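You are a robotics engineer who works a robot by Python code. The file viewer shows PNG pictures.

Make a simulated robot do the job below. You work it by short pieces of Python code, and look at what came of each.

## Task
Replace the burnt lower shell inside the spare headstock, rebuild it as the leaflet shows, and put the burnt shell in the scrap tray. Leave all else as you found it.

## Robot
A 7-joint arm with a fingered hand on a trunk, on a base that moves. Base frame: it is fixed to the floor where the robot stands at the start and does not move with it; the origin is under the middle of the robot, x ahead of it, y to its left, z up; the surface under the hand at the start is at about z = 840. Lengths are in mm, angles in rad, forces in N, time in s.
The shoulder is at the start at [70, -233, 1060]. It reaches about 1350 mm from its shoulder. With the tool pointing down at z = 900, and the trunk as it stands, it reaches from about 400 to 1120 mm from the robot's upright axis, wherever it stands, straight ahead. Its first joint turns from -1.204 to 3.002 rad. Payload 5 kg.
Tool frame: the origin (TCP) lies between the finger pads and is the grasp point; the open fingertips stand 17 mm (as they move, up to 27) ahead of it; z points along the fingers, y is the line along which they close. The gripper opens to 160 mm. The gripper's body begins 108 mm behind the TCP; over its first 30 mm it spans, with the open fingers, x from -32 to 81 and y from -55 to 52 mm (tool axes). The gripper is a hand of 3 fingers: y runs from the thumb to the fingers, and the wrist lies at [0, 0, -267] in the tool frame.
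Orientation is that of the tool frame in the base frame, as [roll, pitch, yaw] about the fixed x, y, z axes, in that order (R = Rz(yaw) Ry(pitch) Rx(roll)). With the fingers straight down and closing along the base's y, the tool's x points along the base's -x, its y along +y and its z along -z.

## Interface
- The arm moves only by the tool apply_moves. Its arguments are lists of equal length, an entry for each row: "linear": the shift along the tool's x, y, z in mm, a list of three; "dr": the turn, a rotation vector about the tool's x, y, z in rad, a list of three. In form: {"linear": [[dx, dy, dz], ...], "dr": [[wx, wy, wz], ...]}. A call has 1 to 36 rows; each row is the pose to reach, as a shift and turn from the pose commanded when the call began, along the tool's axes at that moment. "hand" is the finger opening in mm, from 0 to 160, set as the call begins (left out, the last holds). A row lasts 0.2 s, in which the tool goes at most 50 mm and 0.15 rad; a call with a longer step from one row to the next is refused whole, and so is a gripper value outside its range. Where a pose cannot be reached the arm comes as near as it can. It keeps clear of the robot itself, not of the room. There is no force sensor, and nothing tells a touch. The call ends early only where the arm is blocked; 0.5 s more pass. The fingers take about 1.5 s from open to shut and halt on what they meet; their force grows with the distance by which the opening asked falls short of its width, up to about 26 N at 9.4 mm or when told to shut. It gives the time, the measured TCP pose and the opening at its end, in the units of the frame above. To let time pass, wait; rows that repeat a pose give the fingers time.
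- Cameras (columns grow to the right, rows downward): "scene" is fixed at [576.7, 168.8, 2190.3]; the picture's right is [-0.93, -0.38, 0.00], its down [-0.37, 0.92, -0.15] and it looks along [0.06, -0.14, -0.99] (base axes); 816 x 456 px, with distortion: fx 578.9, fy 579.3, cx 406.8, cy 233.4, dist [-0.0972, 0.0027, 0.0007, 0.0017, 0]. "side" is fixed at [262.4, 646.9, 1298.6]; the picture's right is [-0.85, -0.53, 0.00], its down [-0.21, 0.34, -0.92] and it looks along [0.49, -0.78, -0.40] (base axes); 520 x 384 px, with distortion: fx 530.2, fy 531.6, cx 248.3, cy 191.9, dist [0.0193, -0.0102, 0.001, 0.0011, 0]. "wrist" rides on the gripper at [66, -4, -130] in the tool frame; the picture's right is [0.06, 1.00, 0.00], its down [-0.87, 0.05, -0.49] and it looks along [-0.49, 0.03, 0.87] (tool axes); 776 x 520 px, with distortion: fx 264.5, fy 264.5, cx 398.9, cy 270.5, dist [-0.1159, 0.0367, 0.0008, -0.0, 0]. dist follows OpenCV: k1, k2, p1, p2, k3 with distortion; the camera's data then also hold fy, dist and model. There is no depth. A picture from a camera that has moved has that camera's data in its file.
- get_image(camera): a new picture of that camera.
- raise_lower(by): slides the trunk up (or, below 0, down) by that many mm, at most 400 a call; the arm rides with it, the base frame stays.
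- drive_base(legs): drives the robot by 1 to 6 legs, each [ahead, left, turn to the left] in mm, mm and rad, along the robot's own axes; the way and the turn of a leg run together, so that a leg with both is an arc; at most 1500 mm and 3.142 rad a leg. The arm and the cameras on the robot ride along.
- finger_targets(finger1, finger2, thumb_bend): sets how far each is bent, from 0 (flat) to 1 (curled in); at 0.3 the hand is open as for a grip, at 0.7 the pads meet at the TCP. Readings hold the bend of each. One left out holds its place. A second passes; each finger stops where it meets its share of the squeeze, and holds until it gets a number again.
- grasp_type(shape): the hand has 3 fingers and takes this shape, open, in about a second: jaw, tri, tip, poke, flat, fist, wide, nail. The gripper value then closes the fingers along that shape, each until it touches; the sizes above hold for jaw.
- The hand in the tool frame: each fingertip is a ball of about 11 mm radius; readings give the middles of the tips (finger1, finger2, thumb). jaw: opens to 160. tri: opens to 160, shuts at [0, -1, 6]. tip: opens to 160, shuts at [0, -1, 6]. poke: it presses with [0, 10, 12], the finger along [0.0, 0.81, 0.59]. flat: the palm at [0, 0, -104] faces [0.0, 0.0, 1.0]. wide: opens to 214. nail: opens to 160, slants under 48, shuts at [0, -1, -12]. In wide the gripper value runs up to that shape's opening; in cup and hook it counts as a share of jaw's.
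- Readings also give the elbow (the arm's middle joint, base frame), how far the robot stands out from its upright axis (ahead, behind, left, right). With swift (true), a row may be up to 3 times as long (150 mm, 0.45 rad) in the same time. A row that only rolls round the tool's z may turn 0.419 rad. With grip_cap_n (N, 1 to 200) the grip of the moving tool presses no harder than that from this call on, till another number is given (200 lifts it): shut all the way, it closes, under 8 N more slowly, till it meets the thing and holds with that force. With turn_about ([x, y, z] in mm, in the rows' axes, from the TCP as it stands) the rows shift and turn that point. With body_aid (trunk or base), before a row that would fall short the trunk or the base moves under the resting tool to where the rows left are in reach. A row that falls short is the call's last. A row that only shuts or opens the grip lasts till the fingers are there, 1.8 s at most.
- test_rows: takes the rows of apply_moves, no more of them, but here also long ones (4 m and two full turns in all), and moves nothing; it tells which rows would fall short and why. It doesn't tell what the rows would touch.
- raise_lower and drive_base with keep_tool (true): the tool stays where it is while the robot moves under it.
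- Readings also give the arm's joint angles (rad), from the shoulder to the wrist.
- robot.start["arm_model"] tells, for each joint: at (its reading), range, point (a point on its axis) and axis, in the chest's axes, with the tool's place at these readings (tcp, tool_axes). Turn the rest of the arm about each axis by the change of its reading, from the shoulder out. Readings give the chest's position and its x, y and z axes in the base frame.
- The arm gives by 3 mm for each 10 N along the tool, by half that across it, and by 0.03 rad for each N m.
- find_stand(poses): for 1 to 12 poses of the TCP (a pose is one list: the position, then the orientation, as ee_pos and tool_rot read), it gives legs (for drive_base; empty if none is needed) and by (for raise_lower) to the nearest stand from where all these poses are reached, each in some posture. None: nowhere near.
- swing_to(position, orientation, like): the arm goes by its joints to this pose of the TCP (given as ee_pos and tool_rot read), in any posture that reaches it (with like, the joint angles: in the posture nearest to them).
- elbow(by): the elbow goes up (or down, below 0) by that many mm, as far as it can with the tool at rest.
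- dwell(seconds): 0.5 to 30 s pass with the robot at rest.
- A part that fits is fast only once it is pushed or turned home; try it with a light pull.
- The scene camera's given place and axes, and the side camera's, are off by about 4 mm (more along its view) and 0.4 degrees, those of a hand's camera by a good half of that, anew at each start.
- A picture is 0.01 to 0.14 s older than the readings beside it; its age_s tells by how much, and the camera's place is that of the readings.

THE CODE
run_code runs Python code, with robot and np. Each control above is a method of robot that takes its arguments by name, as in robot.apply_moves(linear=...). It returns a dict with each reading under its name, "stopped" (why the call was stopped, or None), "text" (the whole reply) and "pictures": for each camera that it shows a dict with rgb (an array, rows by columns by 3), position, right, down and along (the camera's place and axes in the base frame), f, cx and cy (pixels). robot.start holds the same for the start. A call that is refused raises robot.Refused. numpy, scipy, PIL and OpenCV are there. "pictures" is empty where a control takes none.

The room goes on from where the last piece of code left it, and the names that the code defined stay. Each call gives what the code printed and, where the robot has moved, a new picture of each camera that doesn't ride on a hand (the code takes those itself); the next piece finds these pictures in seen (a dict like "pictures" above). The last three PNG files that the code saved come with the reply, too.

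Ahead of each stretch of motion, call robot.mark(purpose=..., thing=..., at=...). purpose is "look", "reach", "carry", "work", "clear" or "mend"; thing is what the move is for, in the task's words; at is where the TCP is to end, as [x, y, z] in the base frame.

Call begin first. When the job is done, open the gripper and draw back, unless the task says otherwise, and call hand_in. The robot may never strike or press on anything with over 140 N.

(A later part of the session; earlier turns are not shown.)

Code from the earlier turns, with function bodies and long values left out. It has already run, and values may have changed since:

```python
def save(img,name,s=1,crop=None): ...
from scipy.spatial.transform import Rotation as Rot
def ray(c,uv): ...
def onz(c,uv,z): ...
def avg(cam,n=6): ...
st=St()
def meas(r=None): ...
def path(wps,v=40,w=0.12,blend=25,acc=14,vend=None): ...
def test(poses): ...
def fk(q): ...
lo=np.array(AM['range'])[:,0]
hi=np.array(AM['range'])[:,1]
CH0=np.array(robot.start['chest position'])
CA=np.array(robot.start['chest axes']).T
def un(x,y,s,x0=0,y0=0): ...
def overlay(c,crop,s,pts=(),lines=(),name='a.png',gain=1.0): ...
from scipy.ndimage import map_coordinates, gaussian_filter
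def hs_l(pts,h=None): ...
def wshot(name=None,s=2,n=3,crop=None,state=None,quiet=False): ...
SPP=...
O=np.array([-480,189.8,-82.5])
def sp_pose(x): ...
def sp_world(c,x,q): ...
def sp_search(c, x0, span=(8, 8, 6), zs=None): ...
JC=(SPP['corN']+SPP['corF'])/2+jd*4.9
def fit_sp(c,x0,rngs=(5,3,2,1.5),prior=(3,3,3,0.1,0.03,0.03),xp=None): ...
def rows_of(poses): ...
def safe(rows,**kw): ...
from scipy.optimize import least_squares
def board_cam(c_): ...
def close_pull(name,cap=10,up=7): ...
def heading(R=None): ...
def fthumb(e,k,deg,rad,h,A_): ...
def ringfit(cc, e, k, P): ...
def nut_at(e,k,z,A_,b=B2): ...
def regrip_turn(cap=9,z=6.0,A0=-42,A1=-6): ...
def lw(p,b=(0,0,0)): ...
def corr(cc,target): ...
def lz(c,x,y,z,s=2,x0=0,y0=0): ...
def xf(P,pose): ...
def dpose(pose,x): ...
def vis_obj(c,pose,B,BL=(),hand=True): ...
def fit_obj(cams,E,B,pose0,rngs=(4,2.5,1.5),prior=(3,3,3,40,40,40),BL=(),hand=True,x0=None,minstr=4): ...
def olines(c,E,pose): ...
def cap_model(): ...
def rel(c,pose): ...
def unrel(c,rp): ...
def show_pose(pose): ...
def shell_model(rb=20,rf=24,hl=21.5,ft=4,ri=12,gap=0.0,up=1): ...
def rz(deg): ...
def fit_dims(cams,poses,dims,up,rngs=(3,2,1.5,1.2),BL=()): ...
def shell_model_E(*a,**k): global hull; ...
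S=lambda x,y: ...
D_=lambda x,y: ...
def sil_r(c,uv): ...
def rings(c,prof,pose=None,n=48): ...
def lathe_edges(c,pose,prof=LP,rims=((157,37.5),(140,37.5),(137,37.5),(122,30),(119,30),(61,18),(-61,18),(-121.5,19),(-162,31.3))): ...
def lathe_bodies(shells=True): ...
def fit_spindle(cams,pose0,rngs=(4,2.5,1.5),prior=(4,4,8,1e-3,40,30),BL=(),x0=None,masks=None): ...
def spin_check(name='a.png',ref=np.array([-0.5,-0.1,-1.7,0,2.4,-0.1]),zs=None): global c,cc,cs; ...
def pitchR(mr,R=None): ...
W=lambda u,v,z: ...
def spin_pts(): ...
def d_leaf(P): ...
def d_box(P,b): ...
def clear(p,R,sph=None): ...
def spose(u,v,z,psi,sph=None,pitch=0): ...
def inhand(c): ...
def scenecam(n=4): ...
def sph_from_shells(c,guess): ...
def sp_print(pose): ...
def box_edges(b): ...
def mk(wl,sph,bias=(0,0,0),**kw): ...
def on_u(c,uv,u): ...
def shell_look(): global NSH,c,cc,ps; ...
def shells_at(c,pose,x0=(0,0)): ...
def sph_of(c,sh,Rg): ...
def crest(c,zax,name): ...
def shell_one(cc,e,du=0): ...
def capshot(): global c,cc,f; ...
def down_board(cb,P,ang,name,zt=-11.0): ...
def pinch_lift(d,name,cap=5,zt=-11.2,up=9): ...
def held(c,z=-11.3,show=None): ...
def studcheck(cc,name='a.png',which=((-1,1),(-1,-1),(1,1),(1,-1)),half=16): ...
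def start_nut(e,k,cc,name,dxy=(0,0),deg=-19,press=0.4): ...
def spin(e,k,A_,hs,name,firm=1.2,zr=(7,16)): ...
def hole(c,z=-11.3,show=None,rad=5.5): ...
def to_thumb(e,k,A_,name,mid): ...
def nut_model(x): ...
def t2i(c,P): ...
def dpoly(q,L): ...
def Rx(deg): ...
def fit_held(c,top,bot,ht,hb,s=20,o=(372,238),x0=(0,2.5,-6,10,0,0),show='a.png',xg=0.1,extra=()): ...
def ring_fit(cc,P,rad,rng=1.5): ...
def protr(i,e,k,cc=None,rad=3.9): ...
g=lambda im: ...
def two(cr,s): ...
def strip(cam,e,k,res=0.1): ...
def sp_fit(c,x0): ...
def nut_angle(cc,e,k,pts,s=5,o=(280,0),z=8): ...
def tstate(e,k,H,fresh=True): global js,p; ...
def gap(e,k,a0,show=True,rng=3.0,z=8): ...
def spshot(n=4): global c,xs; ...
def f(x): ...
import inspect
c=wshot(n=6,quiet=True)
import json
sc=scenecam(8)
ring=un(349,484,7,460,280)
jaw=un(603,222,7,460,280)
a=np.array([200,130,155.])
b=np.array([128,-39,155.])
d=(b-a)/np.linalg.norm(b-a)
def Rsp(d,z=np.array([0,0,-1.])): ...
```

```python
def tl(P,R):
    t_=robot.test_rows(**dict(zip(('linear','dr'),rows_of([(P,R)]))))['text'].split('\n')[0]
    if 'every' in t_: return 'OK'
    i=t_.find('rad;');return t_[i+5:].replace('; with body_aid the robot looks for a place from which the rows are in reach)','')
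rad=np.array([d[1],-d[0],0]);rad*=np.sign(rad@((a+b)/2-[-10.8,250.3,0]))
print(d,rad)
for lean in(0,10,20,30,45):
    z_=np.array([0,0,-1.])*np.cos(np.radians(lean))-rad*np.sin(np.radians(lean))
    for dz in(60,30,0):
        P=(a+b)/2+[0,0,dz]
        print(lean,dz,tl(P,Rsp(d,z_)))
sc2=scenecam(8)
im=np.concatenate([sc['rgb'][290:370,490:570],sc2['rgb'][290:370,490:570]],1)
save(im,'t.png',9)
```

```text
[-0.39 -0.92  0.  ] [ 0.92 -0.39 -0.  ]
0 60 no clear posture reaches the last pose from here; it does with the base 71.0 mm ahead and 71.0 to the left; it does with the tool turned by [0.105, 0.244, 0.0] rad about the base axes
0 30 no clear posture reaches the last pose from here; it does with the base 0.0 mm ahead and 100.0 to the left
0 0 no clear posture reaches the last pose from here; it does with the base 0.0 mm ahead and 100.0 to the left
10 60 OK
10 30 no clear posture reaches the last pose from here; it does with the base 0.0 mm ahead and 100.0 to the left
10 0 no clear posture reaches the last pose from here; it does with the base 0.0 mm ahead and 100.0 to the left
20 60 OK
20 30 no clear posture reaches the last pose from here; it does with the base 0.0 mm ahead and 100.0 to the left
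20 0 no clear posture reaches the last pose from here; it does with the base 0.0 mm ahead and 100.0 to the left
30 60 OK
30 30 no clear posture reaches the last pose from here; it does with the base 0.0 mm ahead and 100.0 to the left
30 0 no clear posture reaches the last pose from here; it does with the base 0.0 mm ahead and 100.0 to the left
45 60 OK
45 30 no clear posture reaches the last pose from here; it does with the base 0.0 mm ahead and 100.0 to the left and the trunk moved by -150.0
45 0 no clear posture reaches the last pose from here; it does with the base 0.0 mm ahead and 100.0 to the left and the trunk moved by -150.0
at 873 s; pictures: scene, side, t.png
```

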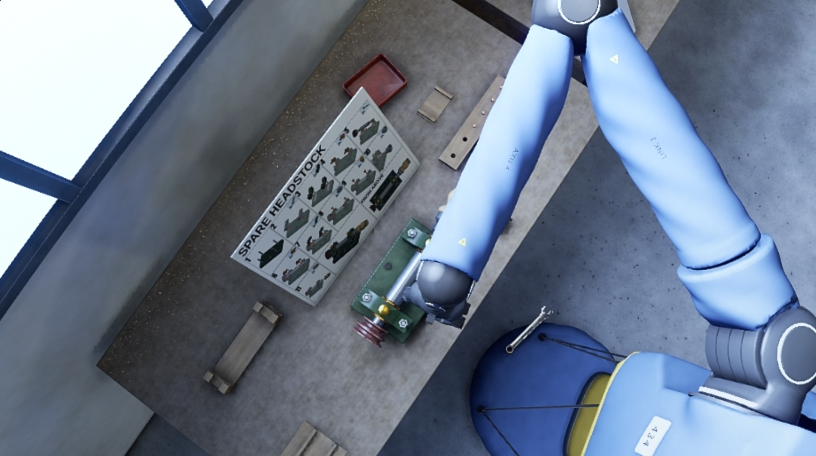

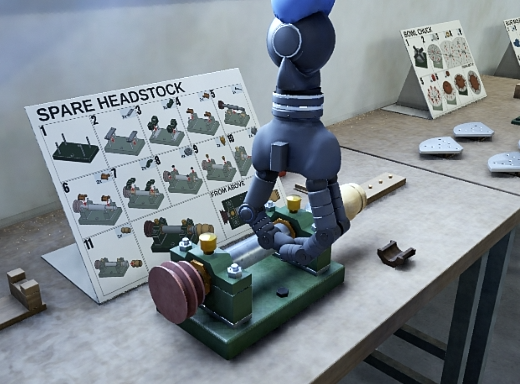

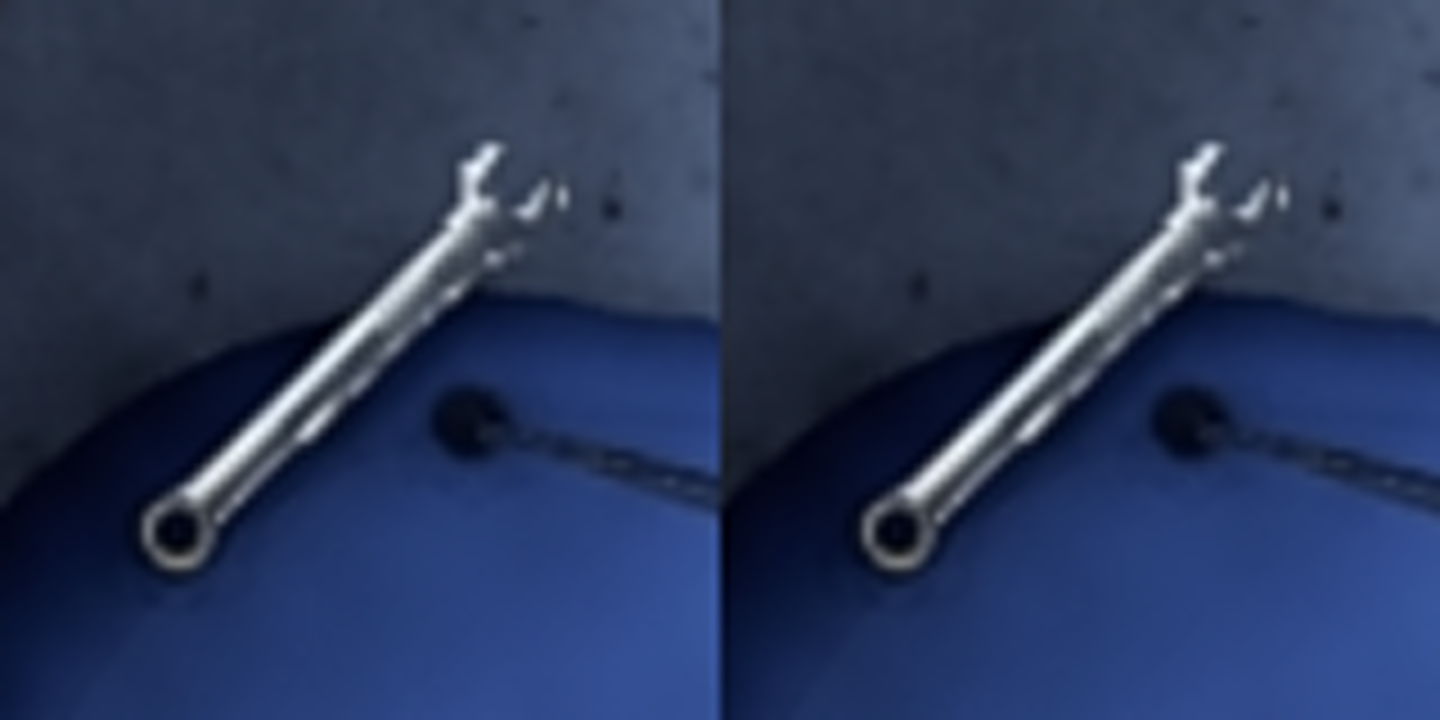

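```python
CTR=np.array([-10.8,250.3,0])
er=((a+b)/2-CTR);er[2]=0;er/=np.linalg.norm(er);et=np.array([er[1],-er[0],0])
def okp(P,R): 
    t_=tl(P,R);return not t_.startswith('no clear') and not t_.startswith('no posture') , t_
def bis(f,lo_,hi_,n=7):
    for i in range(n):
        m=(lo_+hi_)/2
        if f(m): hi_=m
        else: lo_=m
    return hi_
def zl(lean): return np.array([0,0,-1.])*np.cos(np.radians(lean))-er*np.sin(np.radians(lean))
for lean in(12,45):
    R_=Rsp(et,zl(lean))
    print('lean',lean,'min z by r',[(r_,round(bis(lambda z:okp(CTR+er*r_+[0,0,z],R_)[0],60,260),1)) for r_ in(250,270,290,300,310,320,330,345)])
R_=Rsp(et,zl(12))
print('min r at z=120',bis(lambda r_:okp(CTR+er*r_+[0,0,120],R_)[0],270,400))
```

```text
lean 12 min z by r [(250, 260), (270, 199.1), (290, 197.5), (300, 192.8), (310, 189.7), (320, 181.9), (330, 160.0), (345, 61.6)]
lean 45 min z by r [(250, 220.9), (270, 206.9), (290, 189.7), (300, 175.6), (310, 61.6), (320, 61.6), (330, 61.6), (345, 61.6)]
min r at z=120 341.09375
at 876 s; pictures: scene, side
```

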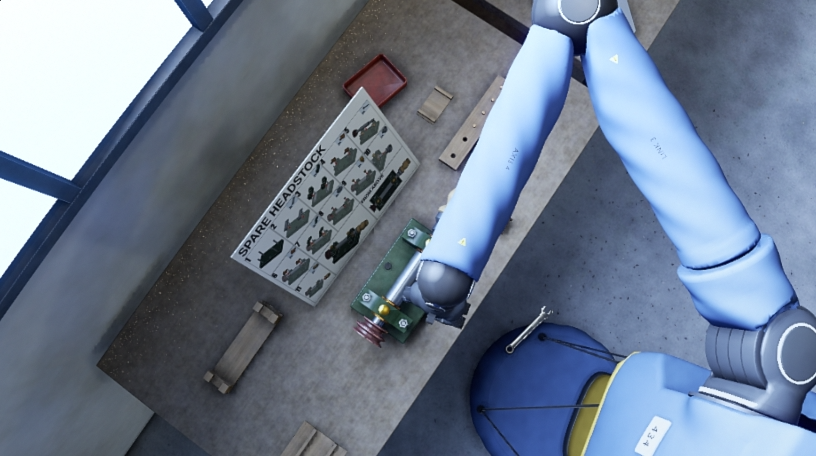

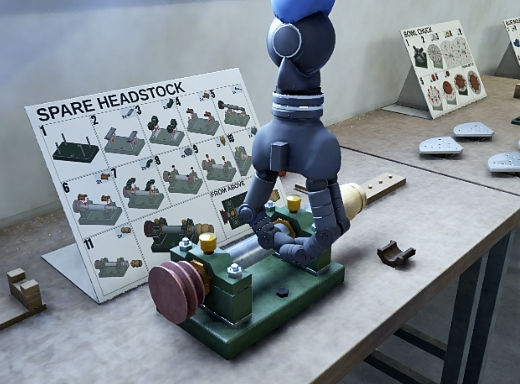

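```python
def tt(poses): return robot.test_rows(**dict(zip(('linear','dr'),rows_of(poses))))['text']
for lean in(10,20):
    R_=Rsp(d,zl(lean));P=(a+b)/2
    for z in(215,195,185,170,155):
        print(lean,z,tt([(np.array([P[0],P[1],215]),R_),(np.array([P[0],P[1],z]),R_)]).split('\n')[0][:330])
R_=Rsp(et,zl(45))
for r_ in(320,310,300):
    print(r_,tt([(CTR+er*r_+[0,0,220],R_),(CTR+er*r_+[0,0,120],R_)]))
```

```text
10 215 every row is in reach
10 195 would fall short: row 2 (row 2: the arm would meet the robot's body; short by 8.0 mm and 0.0 rad; no clear posture reaches the last pose from here; it does with the base 0.0 mm ahead and 100.0 to the left; with body_aid the robot looks for a place from which the rows are in reach)
10 185 would fall short: row 2 (row 2: the arm would meet the robot's body; short by 18.0 mm and 0.0 rad; no clear posture reaches the last pose from here; it does with the base 0.0 mm ahead and 100.0 to the left; with body_aid the robot looks for a place from which the rows are in reach)
10 170 would fall short: row 2 (row 2: the arm would meet the robot's body; short by 32.0 mm and 0.0 rad; no clear posture reaches the last pose from here; it does with the base 0.0 mm ahead and 100.0 to the left; with body_aid the robot looks for a place from which the rows are in reach)
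10 155 would fall short: row 2 (row 2: the arm would meet the robot's body; short by 48.0 mm and 0.0 rad; no clear posture reaches the last pose from here; it does with the base 0.0 mm ahead and 100.0 to the left; with body_aid the robot looks for a place from which the rows are in reach)
20 215 every row is in reach
20 195 would fall short: row 2 (row 2: the arm would meet the robot's body; short by 10.0 mm and 0.0 rad; no clear posture reaches the last pose from here; it does with the base 0.0 mm ahead and 100.0 to the left; with body_aid the robot looks for a place from which the rows are in reach)
20 185 would fall short: row 2 (row 2: the arm would meet the robot's body; short by 20.0 mm and 0.0 rad; no clear posture reaches the last pose from here; it does with the base 0.0 mm ahead and 100.0 to the left; with body_aid the robot looks for a place from which the rows are in reach)
20 170 would fall short: row 2 (row 2: the arm would meet the robot's body; short by 34.0 mm and 0.0 rad; no clear posture reaches the last pose from here; it does with the base 0.0 mm ahead and 100.0 to the left; with body_aid the robot looks for a place from which the rows are in reach)
20 155 would fall short: row 2 (row 2: the arm would meet the robot's body; short by 50.0 mm and 0.0 rad; no clear posture reaches the last pose from here; it does with the base 0.0 mm ahead and 100.0 to the left; with body_aid the robot looks for a place from which the rows are in reach)
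320 would fall short: row 2 (row 2: the arm is stretched; short by 6.0 mm and 0.0 rad; the last pose is in reach with the trunk moved by -100.0 mm; with body_aid the robot looks for a place from which the rows are in reach)
fingertips at the last pose, as now bent (base frame): [[191.0, -10.0, 129.0], [215.0, 8.0, 130.0], [209.0, -8.0, 125.0]]
310 would fall short: row 2 (row 2: the arm is stretched; short by 3.0 mm and 0.0 rad; the last pose is in reach with the trunk moved by -100.0 mm; with body_aid the robot looks for a place from which the rows are in reach)
fingertips at the last pose, as now bent (base frame): [[185.0, -2.0, 129.0], [209.0, 16.0, 130.0], [202.0, 0.0, 125.0]]
300 would fall short: row 2 (row 2: the arm would meet the robot's body; short by 58.0 mm and 0.0 rad; no clear posture reaches the last pose from here; it does with the base 71.0 mm ahead and 71.0 to the left and the trunk moved by -150.0; with body_aid the robot looks for a place from which the rows are in reach)
fingertips at the last pose, as now bent (base frame): [[178.0, 5.0, 129.0], [202.0, 23.0, 130.0], [196.0, 7.0, 125.0]]
at 878 s; pictures: scene, side
```

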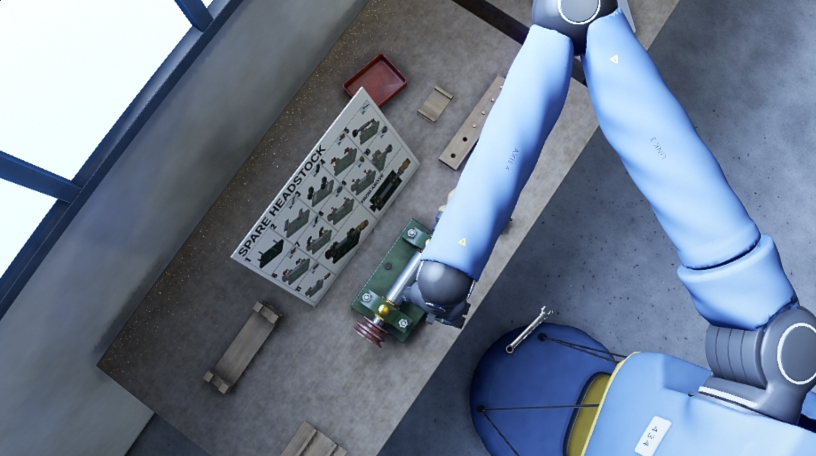

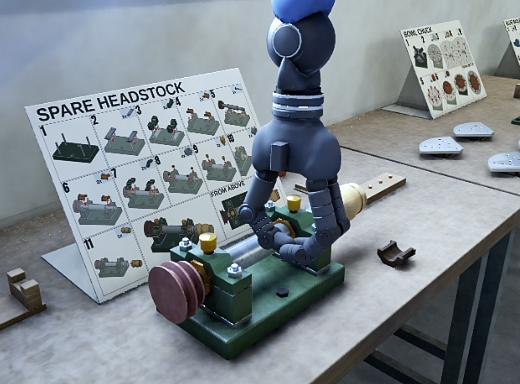

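```python
print(CH0,CA)
def arm_pts(q,r=None):
    r=r or st.last
    ch=np.array(r['chest position']);ca=np.array(r['chest axes']).T
    p,R,els=fk(q);return [ch+ca@e for e in els]+[ch+ca@p]
q=np.array(st.last['joint angles']);print(np.round(arm_pts(q)))
def ik2(p,R,q0,wm=0.3,wq=2.0,el=None,dz=0):
    ch=np.array(st.last['chest position'])+[0,0,dz];ca=np.array(st.last['chest axes']).T
    pc=ca.T@(p-ch);Rc=ca.T@R;mid=(lo+hi)/2;q0=np.array(q0)
    def f(q):
        a_,B,els=fk(q); return np.concatenate([(a_-pc),300*Rot.from_matrix(B@Rc.T).as_rotvec(),wm*((q-mid)/((hi-lo)/2))**3,wq*(q-q0)]+([0.01*(ch+ca@els[3]-el)] if el is not None else []))
    s=least_squares(f,np.clip(q0,lo+1e-3,hi-1e-3),bounds=(lo,hi),max_nfev=60)
    return s.x,np.linalg.norm(s.fun[:6])
def bench_d(P):
    l=hs_l(P);dv=-171-l[1];dz=max(l[2]+94.5,-(l[2]+94.5+80),0)
    return np.hypot(max(dv,0),dz)
def arm_clear(q):
    E=arm_pts(q);out=[]
    for (i,j,r_) in((1,3,70),(3,5,60),(5,7,60)):
        out.append(min(bench_d(E[i]+(E[j]-E[i])*s)-r_ for s in np.linspace(0,1,12)))
    return np.round(out)
Rg=Rsp(d,zl(8))
print('tool x now',st.R[:,0])
wps=[(np.array([480,20,1030.]),Rsp(np.array([-0.1,-1,0]))),(np.array([300,-330,1030.]),Rsp(np.array([-0.3,-1,0]))),(np.array([170,-380,800.]),Rsp(d)),(np.array([160,-200,480.]),Rsp(d,zl(5))),(np.array([165,20,300.]),Rg)]
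rows=path(wps,v=45,blend=90)
print(len(rows))
qq=q.copy()
for i,(P,R_) in enumerate(rows):
    qq,e_=ik2(P,R_,qq)
    if i%3==0 or i==len(rows)-1: print(i,np.round(P),round(e_,1),np.round(qq,2),np.round(arm_pts(qq)[3]),arm_clear(qq))
print(test(rows[::-1][::2][::-1]))
```

```text
[   4.5   -2.6 1059.3] [[ 1.  0.  0.]
 [ 0.  1. -0.]
 [-0.  0.  1.]]
[[  61.  100. 1356.]
 [  61.   12. 1356.]
 [ 189.  -94. 1387.]
 [ 512. -313. 1449.]
 [ 536.   89. 1311.]
 [ 532.   99. 1217.]
 [ 530.  105. 1163.]
 [ 523.  126.  952.]]
tool x now [ 0.01 -0.99 -0.1 ]
35
0 [522. 116. 959.] 0.0 [ 1.82  0.69 -2.    2.32 -1.15 -0.    0.  ] [ 505. -321. 1455.] [502. 324.  59.]
3 [ 483.   29. 1013.] 0.0 [ 1.96  0.84 -2.02  2.46 -1.26  0.06  0.08] [ 436. -385. 1493.] [523. 379. 112.]
6 [ 425.  -86. 1030.] 20.1 [ 2.42  0.98 -2.57  2.51 -1.08  0.12 -0.09] [ 304. -443. 1583.] [549. 394. 127.]
9 [ 364. -205. 1030.] 31.9 [ 2.55  1.4  -2.57  2.51 -1.47  0.11 -0.31] [ 151. -539. 1432.] [533. 387. 120.]
12 [ 302. -311. 1013.] 123.8 [ 2.36  1.41 -2.57  2.51 -1.47 -0.08 -0.25] [ 160. -540. 1410.] [514. 322.  57.]
15 [ 238. -354.  920.] 0.0 [ 1.47  2.02 -1.74  2.44 -1.37 -0.17 -0.82] [-147. -511. 1370.] [549. 298.  62.]
18 [ 182. -366.  805.] 0.0 [ 1.44  2.05 -2.07  2.33 -1.06 -0.36 -1.01] [-168. -502. 1368.] [549. 212.  84.]
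21 [ 166. -317.  688.] 0.0 [ 1.45  1.84 -2.45  2.24 -0.7  -0.5  -1.02] [ -66. -536. 1342.] [541. 139. 106.]
24 [ 163. -251.  571.] 0.0 [ 1.16  1.39 -2.56  2.11 -0.24 -0.55 -0.87] [ 161. -536. 1277.] [385. 114. 114.]
27 [ 161. -174.  463.] 0.0 [ 0.91  1.08 -2.47  1.95 -0.12 -0.58 -0.72] [ 267. -472. 1157.] [248.  79. 129.]
30 [163. -73. 376.] 0.0 [ 0.75  0.84 -2.36  1.79 -0.15 -0.61 -0.57] [ 310. -389. 1050.] [140.  41. 174.]
33 [165.  11. 307.] 0.0 [ 0.65  0.67 -2.27  1.63 -0.2  -0.6  -0.49] [ 318. -313.  976.] [ 67.  18. 225.]
34 [165.  20. 300.] 0.0 [ 0.64  0.65 -2.26  1.61 -0.21 -0.59 -0.49] [ 317. -306.  968.] [ 60.  19. 230.]
would fall short: row 4, 5, 6, 7, 8, 9, 10, 11 (row 4: joint 3, 4 at its end (1 is at the shoulder); short by 66.0 mm and 0.052 rad; another posture of the arm reaches the last pose; with body_aid the robot looks for a place from which the rows are in reach)
fingertips at the last pose, as now bent (base frame): [[158.0, 4.0, 309.0], [171.0, 31.0, 313.0], [173.0, 13.0, 313.0]]
at 880 s; pictures: scene, side
```

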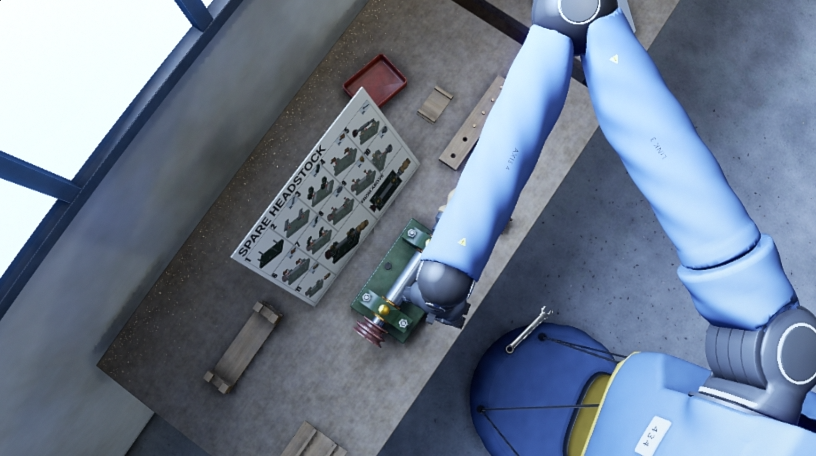

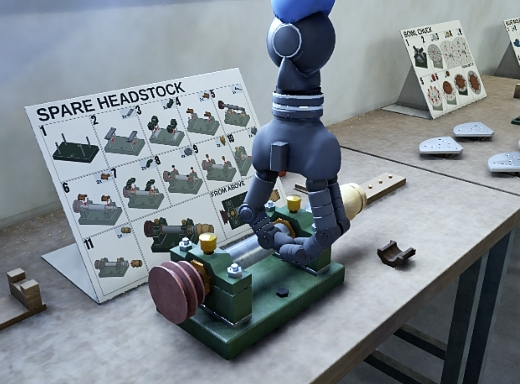

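```python
BASE_WORK=list(st.last['robot x, y, heading']);Q_WORK=list(st.last['joint angles']);EE_WORK=list(st.last['ee_pos'])
robot.mark(purpose='mend',thing='spanner',at=[246,125,949])
r=robot.drive_base(legs=[[-280,0,0]])
st.last=r;print(r['text'])
st.p,st.R=meas()
sc2=scenecam(6);save(sc2['rgb'],'t.png',2)
c=wshot('w.png',n=4)
```

```text
t: 882.2
ee_pos: [240.9, 124.1, 950.5]
tool_rot: [3.108, 0.105, -1.564]
opening: 0.0
shape: nail
bend: [0.77, 0.77, 0.86]
fingertips: [[15.0, 4.4, -12.0], [-14.7, 2.9, -13.5], [-0.8, -6.4, -15.7]]
joint angles: [1.808, 0.675, -1.998, 2.313, -1.141, -0.016, -0.002]
elbow: [220.2, -312.6, 1451.0]
trunk travel left (down, up): [-747.0, 193.0]
robot x, y, heading: [-293.8, 249.5, -0.005]
stands out: [614.0, 280.0, 280.0, 656.0]
chest position: [-287.8, 245.3, 1355.0]
chest axes: [[1.0, -0.008, -0.0036], [0.008, 1.0, 0.0037], [0.0035, -0.0038, 1.0]]
pic 303 tcp local [ -42.   -361.46   14.68] off cmd [ 0.06  1.35 -0.78] rot [-1.7  1.6  0.9]
at 883 s; pictures: scene, side, t.png, w.png
```

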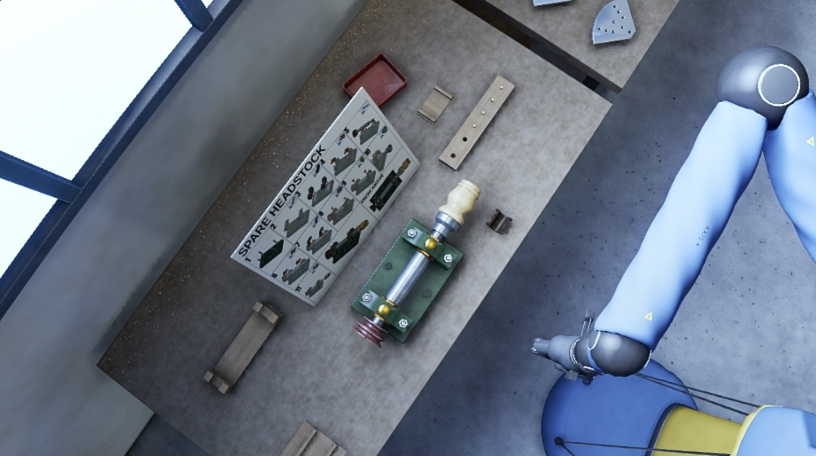

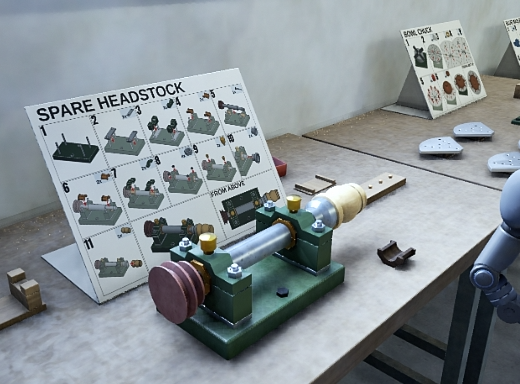

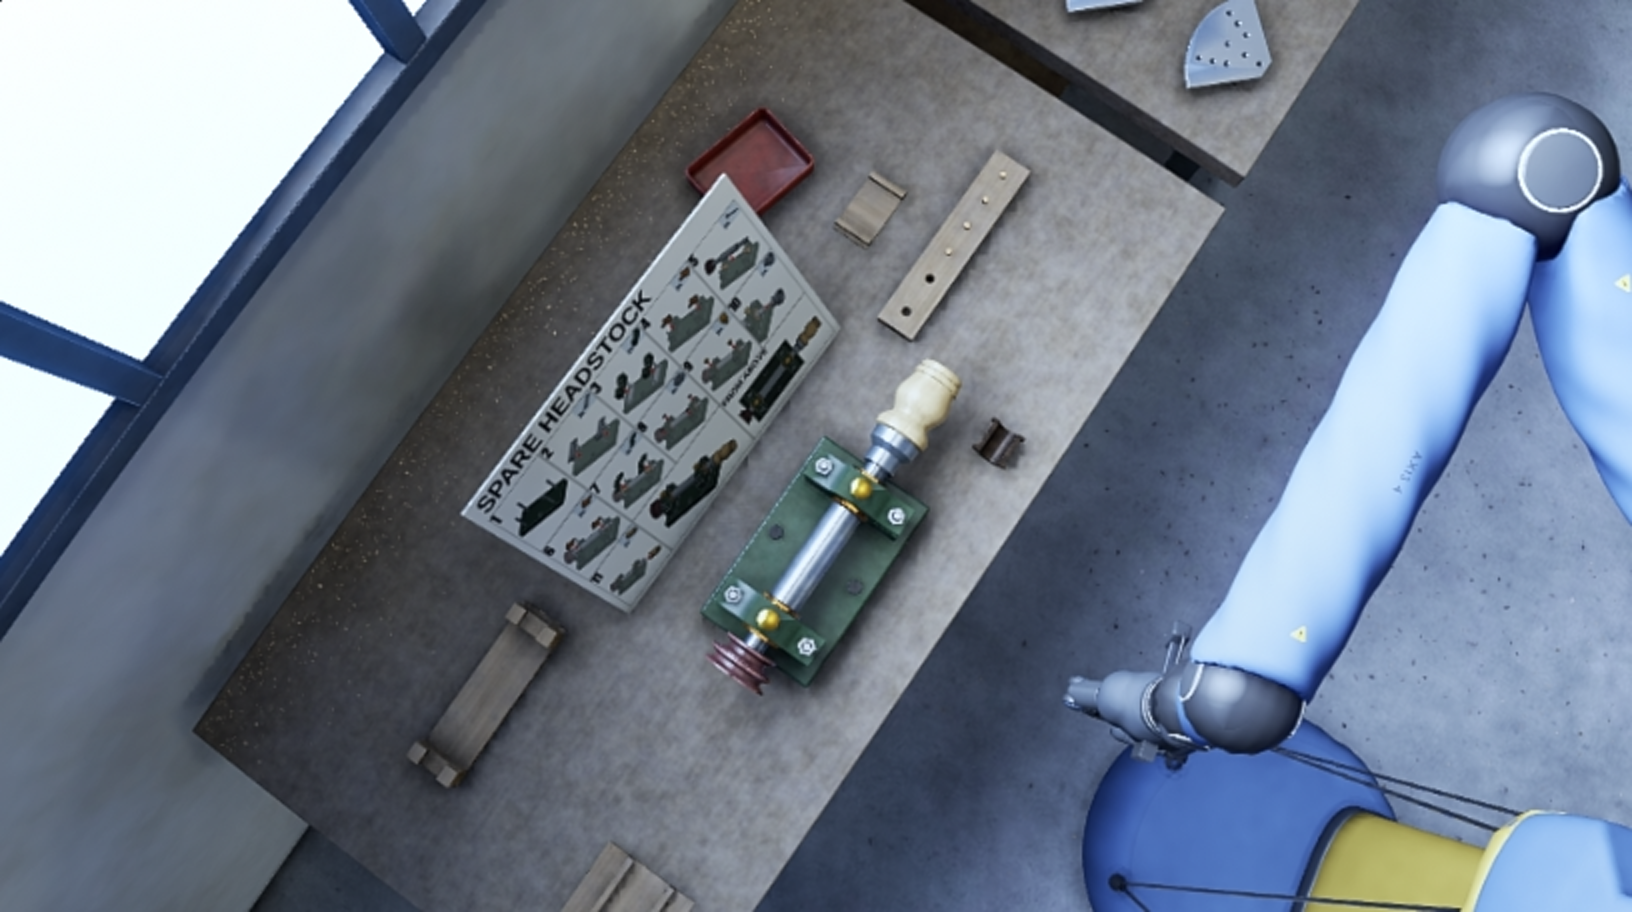

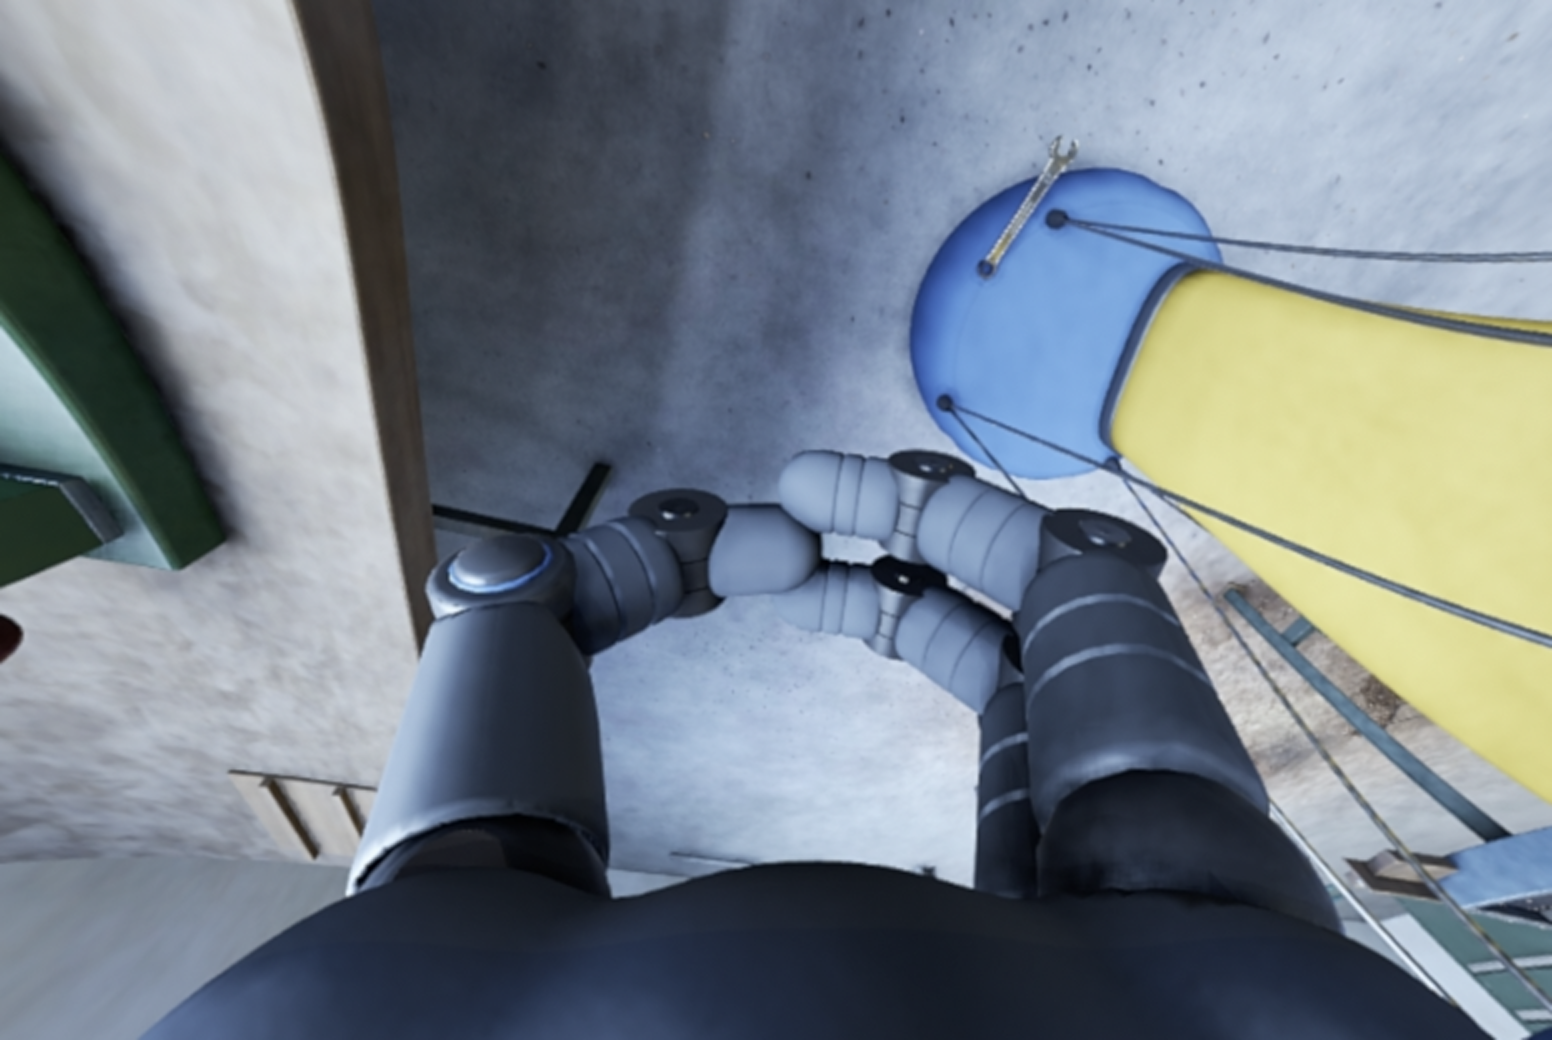

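```python
def tri(rays):
    A_=np.zeros((3,3));b_=np.zeros(3)
    for o,dd in rays:
        dd=dd/np.linalg.norm(dd);Pm=np.eye(3)-np.outer(dd,dd);A_+=Pm;b_+=Pm@o
    X=np.linalg.solve(A_,b_);return X,[np.linalg.norm(np.cross(X-o,dd/np.linalg.norm(dd))).round(1) for o,dd in rays]
Bn=st.last['robot x, y, heading'];Rb=Rot.from_euler('z',Bn[2]-BASE_WORK[2]).as_matrix()
CT2=np.array([Bn[0],Bn[1],0])
def mv(r_): return CT2+Rb@(r_[0]-CTR),Rb@r_[1]
out=[]
for ps,pw in((ring,un(986,268,2)),(jaw,un(1064,150,2)),(un(575,398,7,460,280),un(1057,218,2)),(un(147,905,7,460,280),un(944,402,2))):
    X,e_=tri([mv(ray(sc,ps)),ray(c,pw)]);out.append(X);print(np.round(X,1),e_,'r',np.linalg.norm((X-CT2)[:2]).round(1))
print(np.linalg.norm(out[0]-out[1]))
for z in(140,160,180,200): print(z,np.linalg.norm(onz(c,un(986,268,2),z)-onz(c,un(1064,150,2),z)))
save(c['rgb'],'w.png',10,(460,55,570,155))
```

```text
[-71.9 130.4 211.2] [np.float64(1.4), np.float64(1.4)] r 251.8
[-143.   -33.3  213.8] [np.float64(0.9), np.float64(0.9)] r 320.5
[-159.    51.1  217.1] [np.float64(0.6), np.float64(0.6)] r 239.9
[-53.7 351.4 209.1] [np.float64(0.8), np.float64(0.8)] r 260.9
178.52960711265368
140 194.64418682845223
160 190.47161856054709
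180 186.299050292642
200 182.12648202473693
at 883 s; pictures: w.png
```

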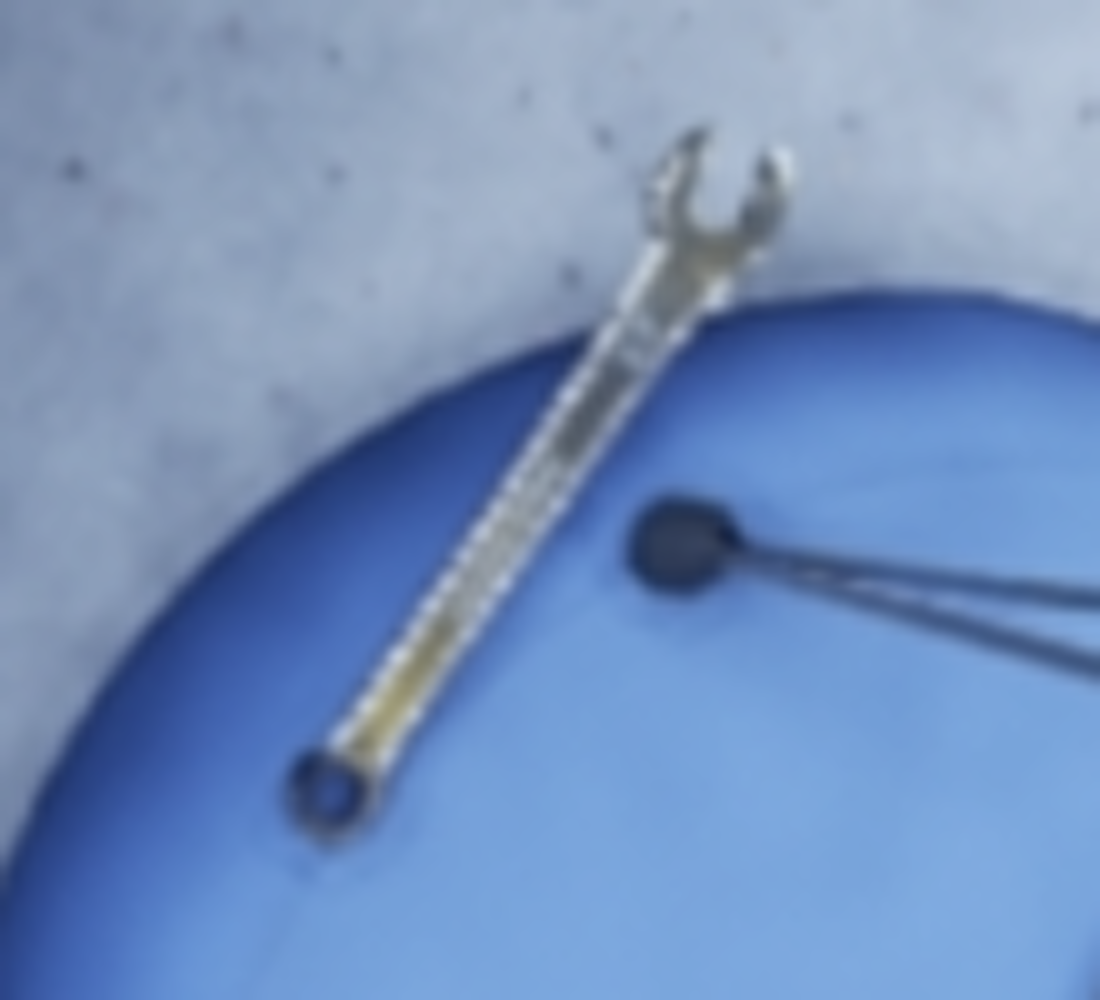

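```python
a=onz(c,un(327,795,10,460,55),208);b=onz(c,un(722,200,10,460,55),206);print(a,b,np.linalg.norm(a-b))
d=b-a;d[2]=0;d/=np.linalg.norm(d)
PG=b-d*98;PG[2]=206
er=PG-CT2;er[2]=0;print(PG,np.linalg.norm(er));er/=np.linalg.norm(er)
n_=np.array([d[1],-d[0],0]);n_*=np.sign(n_@er)
def Rl(roll,pitch):
    z_=np.array([0,0,-1.])-n_*np.tan(np.radians(roll))-d*np.tan(np.radians(pitch));z_/=np.linalg.norm(z_);return Rsp(d,z_)
def way(roll,pitch,zend=206):
    R_=Rl(roll,pitch)
    return path([(np.array([225,90,760.]),Rsp(np.array([-0.1,-1,0]))),(np.array([90,30,480.]),Rsp(d)),(PG+[15,-12,110],R_),(np.array([PG[0],PG[1],zend]),R_)],v=45,blend=60)
for roll,pitch in((0,0),(2,0),(4,0),(6,0),(0,3),(0,6),(2,3),(3,3)):
    rows=way(roll,pitch);print(roll,pitch,len(rows),test(rows).split('\n')[0][:200])
```

```text
[-70.9  132.97 208.  ] [-146.35  -33.56  206.  ] 182.83998983357466
[-105.91   55.7   206.  ] 269.92702410578045
0 0 22 would fall short: row 21, 22 (row 21: the arm would meet the robot's body; short by 24.0 mm and 0.0 rad; no clear posture reaches the last pose from here; it does with the base 71.0 mm ahead and 71.0 
2 0 22 would fall short: row 21, 22 (row 21: the arm would meet the robot's body; short by 15.0 mm and 0.0 rad; no clear posture reaches the last pose from here; it does with the base 71.0 mm ahead and 71.0 
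4 0 22 would fall short: row 21, 22 (row 21: the arm would meet the robot's body; short by 6.0 mm and 0.0 rad; no clear posture reaches the last pose from here; it does with the base 71.0 mm ahead and 71.0 t
6 0 22 would fall short: row 22 (row 22: the arm would meet the robot's body; short by 6.0 mm and 0.0 rad; no clear posture reaches the last pose from here; it does with the base 71.0 mm ahead and 71.0 to th
0 3 22 would fall short: row 21, 22 (row 21: the arm would meet the robot's body; short by 18.0 mm and 0.0 rad; no clear posture reaches the last pose from here; it does with the base 71.0 mm ahead and 71.0 
0 6 22 would fall short: row 21, 22 (row 21: the arm would meet the robot's body; short by 12.0 mm and 0.0 rad; no clear posture reaches the last pose from here; it does with the base 71.0 mm ahead and 71.0 
2 3 22 would fall short: row 21, 22 (row 21: the arm would meet the robot's body; short by 9.0 mm and 0.0 rad; no clear posture reaches the last pose from here; it does with the base 71.0 mm ahead and 71.0 t
3 3 22 would fall short: row 21, 22 (row 21: the arm would meet the robot's body; short by 5.0 mm and 0.0 rad; no clear posture reaches the last pose from here; it does with the base 71.0 mm ahead and 71.0 t
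at 888 s; pictures: scene, side
```

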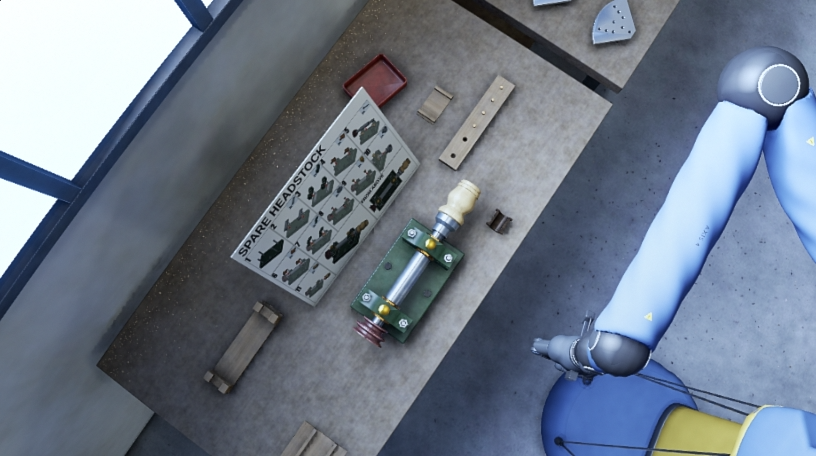

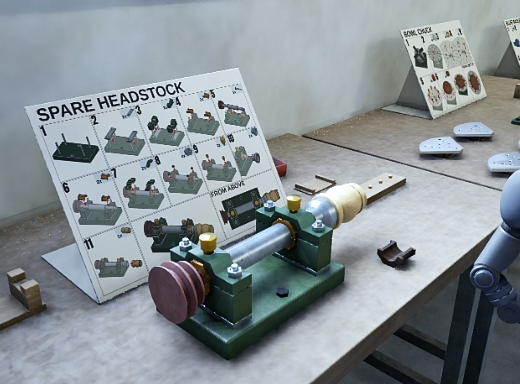

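```python
for roll,pitch,z in((7,0,206),(7,0,210),(7,0,202),(9,0,206),(9,0,200),(6,3,206),(6,3,200)):
    rows=way(roll,pitch,z);print(roll,pitch,z,test(rows).split('\n')[0][:110])
R_=Rl(6,1)
rows=path([(np.array([225,90,760.]),Rsp(np.array([-0.1,-1,0]))),(np.array([90,30,480.]),Rsp(d)),(PG+[15,-12,130],R_),(PG+[0,0,55],R_)],v=42,blend=60)
qq=np.array(st.last['joint angles'])
for i,(P,R2) in enumerate(rows):
    qq,e_=ik2(P,R2,qq)
    if i%4==0 or i==len(rows)-1: print(i,np.round(P),round(e_,1),np.round(qq,2),np.round(arm_pts(qq)[3]),arm_clear(qq))
robot.mark(purpose='mend',thing='spanner',at=list(rows[-1][0]))
r=safe(rows,hand=31,grip_cap_n=6)
c=wshot('w.png',n=5);print(r['text'])
```

```text
7 0 206 every row is in reach
7 0 210 every row is in reach
7 0 202 every row is in reach
9 0 206 every row is in reach
9 0 200 every row is in reach
6 3 206 every row is in reach
6 3 200 every row is in reach
0 [240. 122. 938.] 0.0 [ 1.79  0.67 -2.01  2.3  -1.14 -0.03 -0.01] [ 225. -314. 1440.] [540. 344. 156.]
4 [227.  96. 792.] 0.0 [ 1.59  0.62 -2.13  2.2  -1.08 -0.3  -0.  ] [ 247. -292. 1343.] [442. 234. 139.]
8 [168.  65. 641.] 0.0 [ 1.34  0.64 -2.22  2.09 -0.93 -0.53 -0.  ] [ 224. -301. 1226.] [333. 197. 190.]
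12 [ 94.  35. 496.] 0.0 [ 1.08  0.66 -2.26  1.92 -0.69 -0.66 -0.09] [ 169. -311. 1119.] [255. 202. 255.]
16 [-28.  39. 386.] 0.0 [ 0.86  0.63 -2.3   1.78 -0.44 -0.68 -0.24] [ 112. -296. 1028.] [224. 228. 373.]
20 [-104.   54.  272.] 0.0 [ 0.66  0.53 -2.31  1.53 -0.28 -0.6  -0.34] [  60. -246.  945.] [237. 247. 476.]
21 [-106.   56.  261.] 0.0 [ 0.64  0.52 -2.3   1.5  -0.27 -0.59 -0.35] [  55. -240.  938.] [241. 251. 483.]
STOPPED t: 897.9
ee_pos: [-104.8, 49.3, 276.4]
tool_rot: [3.031, 0.014, -1.995]
opening: 30.0
shape: nail
bend: [0.68, 0.67, 0.52]
fingertips: [[14.8, 26.1, -12.5], [-15.1, 25.9, -12.1], [0.1, -27.8, -12.8]]
joint angles: [0.597, 0.586, -2.176, 1.536, -0.318, -0.627, -0.438]
elbow: [28.5, -274.0, 943.1]
joints allow a turn about the tool's z of: [5.585, -2.793]
trunk travel left (down, up): [-748.0, 192.0]
robot x, y, heading: [-293.4, 249.4, -0.005]
stands out: [416.0, 280.0, 280.0, 624.0]
chest position: [-290.6, 245.6, 1357.1]
chest axes: [[1.0, -0.0079, -0.0023], [0.0079, 1.0, 0.004], [0.0023, -0.004, 1.0]]
stopped in row 22: the arm was blocked (arm near the robot's body); the commanded pose is now the measured one
t 897.9 pos [-104.8   49.3  276.4] H [-190.66 -687.15  276.4 ] err [ 1.11 -6.4  15.4 ] rot err [-0.6  6.7  3.1] open 30.0 stop stopped in row 22: the arm was blocked (arm near the robot's body); the commanded pose is now the measured one
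   tips [[14.8, 26.1, -12.5], [-15.1, 25.9, -12.1], [0.1, -27.8, -12.8]] q [0.597, 0.586, -2.176, 1.536, -0.318, -0.627, -0.438]
pic 304 tcp local [-187.69 -682.38 -656.96] off cmd [-4.36  4.45 17.09] rot [-0.7  4.6  1.2]
t: 897.9
ee_pos: [-104.8, 49.3, 276.4]
tool_rot: [3.031, 0.014, -1.995]
opening: 30.0
shape: nail
bend: [0.68, 0.67, 0.52]
fingertips: [[14.8, 26.1, -12.5], [-15.1, 25.9, -12.1], [0.1, -27.8, -12.8]]
joint angles: [0.597, 0.586, -2.176, 1.536, -0.318, -0.627, -0.438]
elbow: [28.5, -274.0, 943.1]
joints allow a turn about the tool's z of: [5.585, -2.793]
trunk travel left (down, up): [-748.0, 192.0]
robot x, y, heading: [-293.4, 249.4, -0.005]
stands out: [416.0, 280.0, 280.0, 624.0]
chest position: [-290.6, 245.6, 1357.1]
chest axes: [[1.0, -0.0079, -0.0023], [0.0079, 1.0, 0.004], [0.0023, -0.004, 1.0]]
stopped in row 22: the arm was blocked (arm near the robot's body); the commanded pose is now the measured one
at 898 s; pictures: scene, side, w.png
```

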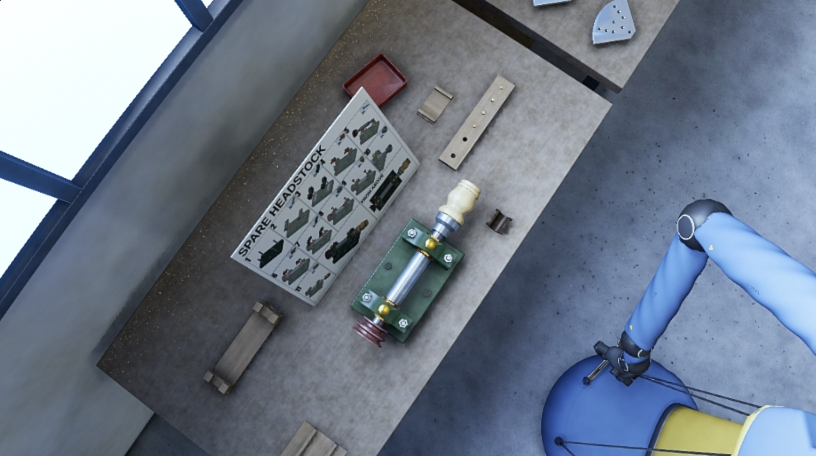

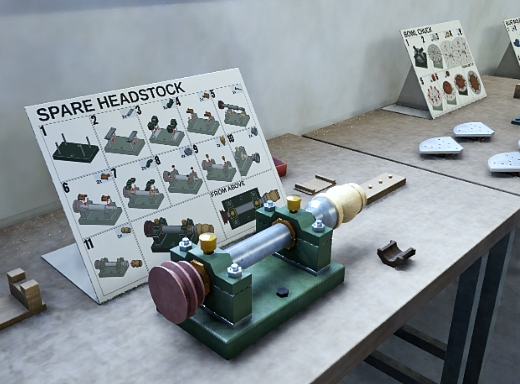

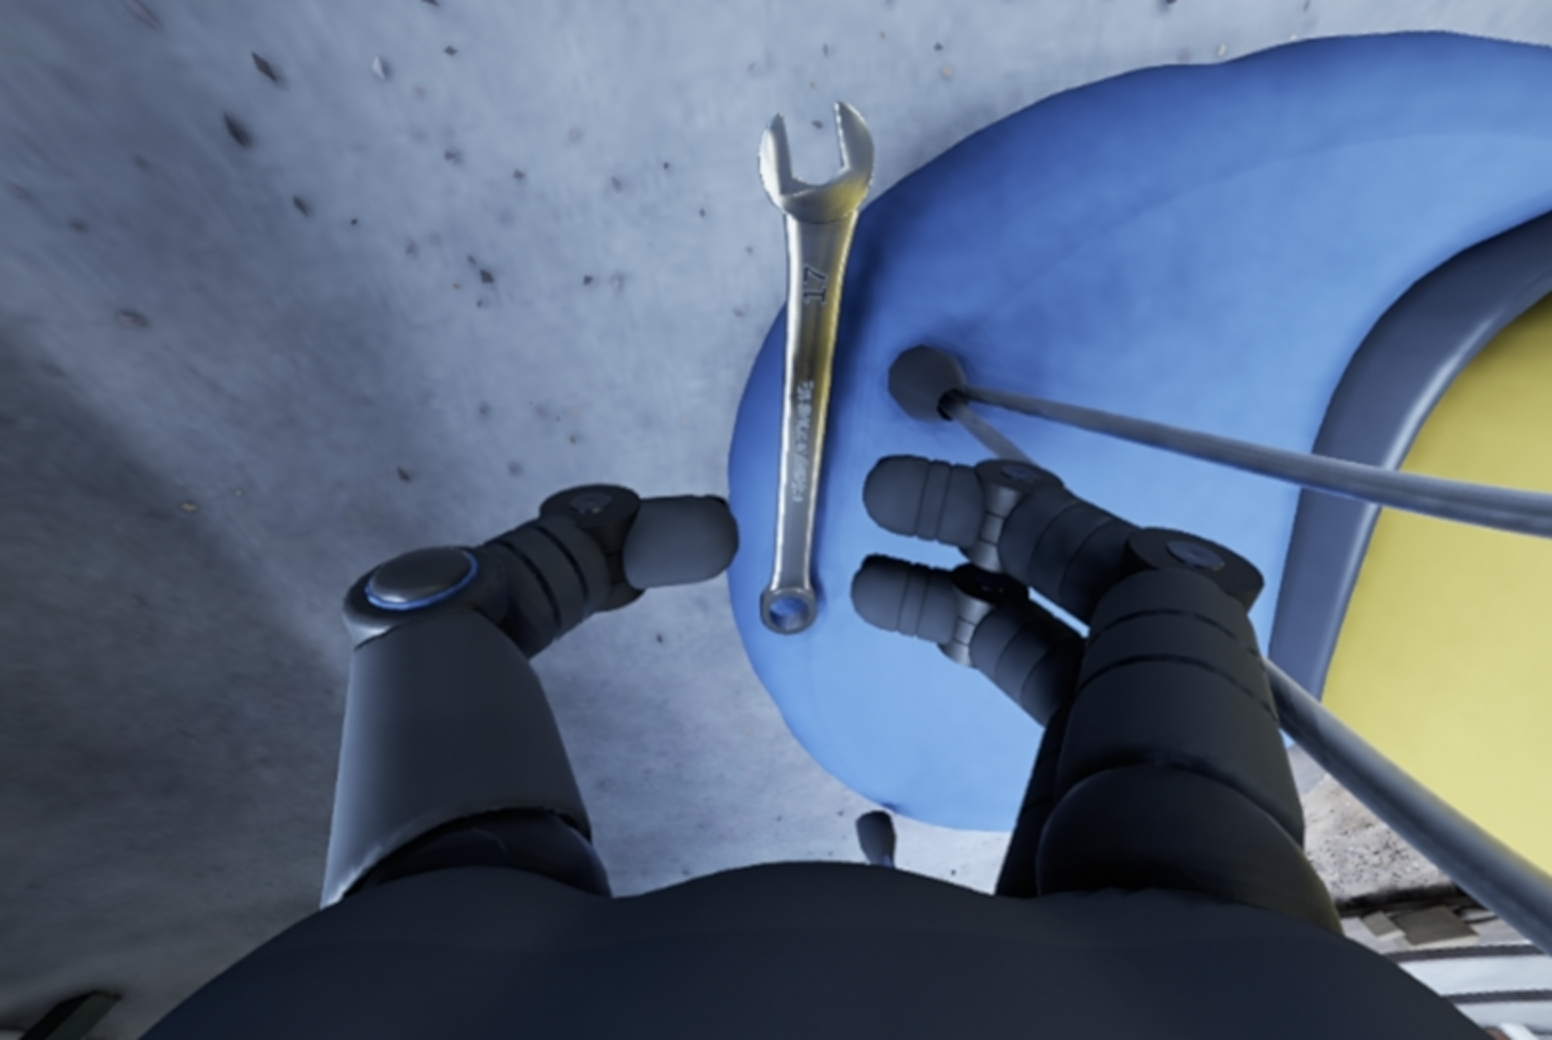

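```python
st.p,st.R=meas()
# initial guess from the world estimate
def sp_guess(c,jaw_w,d_w):
    Rw=np.stack([d_w,np.cross([0,0,-1.],d_w),[0,0,-1.]],1)   # tool-like axes of the spanner
    Rt=c['R'].T@Rw;return np.concatenate([c['R'].T@(jaw_w-c['tcp']),Rot.from_matrix(Rt).as_rotvec()])
x0=sp_guess(c,np.array([b[0],b[1],204]),d);print(x0[:3],np.degrees(x0[3:]))
c['sm']=[gaussian_filter(c['rgb'][...,k_].astype(float),0.5) for k_ in range(3)]
x1=sp_search(c,x0,(10,10,10))
xg,uv,ln,md=fit_sp(c,x1,rngs=(3,2.5,2,1.5),prior=(5,5,8,0.05,0.05,0.05))
print(xg[:3],np.degrees(xg[3:]),md,len(uv))
overlay(c,(330,30,490,340),4,pts=[uv],lines=ln,name='sp.png')
for nm,q_ in(('JC',JC),('mid',O+[98,-1.8,0]),('ringc',[-295.9,188.9,-82.5])): print(nm,sp_world(c,xg,q_),np.linalg.norm((sp_world(c,xg,q_)-CT2)[:2]).round(1))
print('normal',c['R']@sp_pose(xg)[0][:,2],'ee-true',np.array(st.last['ee_pos'])-c['tcp'])
```

```text
[95.74 -2.71 72.82] [6.22 0.84 0.01]
[98.36  0.55 85.11] [ 9.42 -1.8  -0.02] 0.26335996116886495 264
JC [-151.47  -33.75  191.91] 317.0
mid [-112.66   55.97  196.52] 265.1
ringc [-76.25 133.9  200.53] 246.4
normal [ 0.07  0.02 -1.  ] ee-true [-2.31 -1.19 -1.69]
at 898 s; pictures: sp.png
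```

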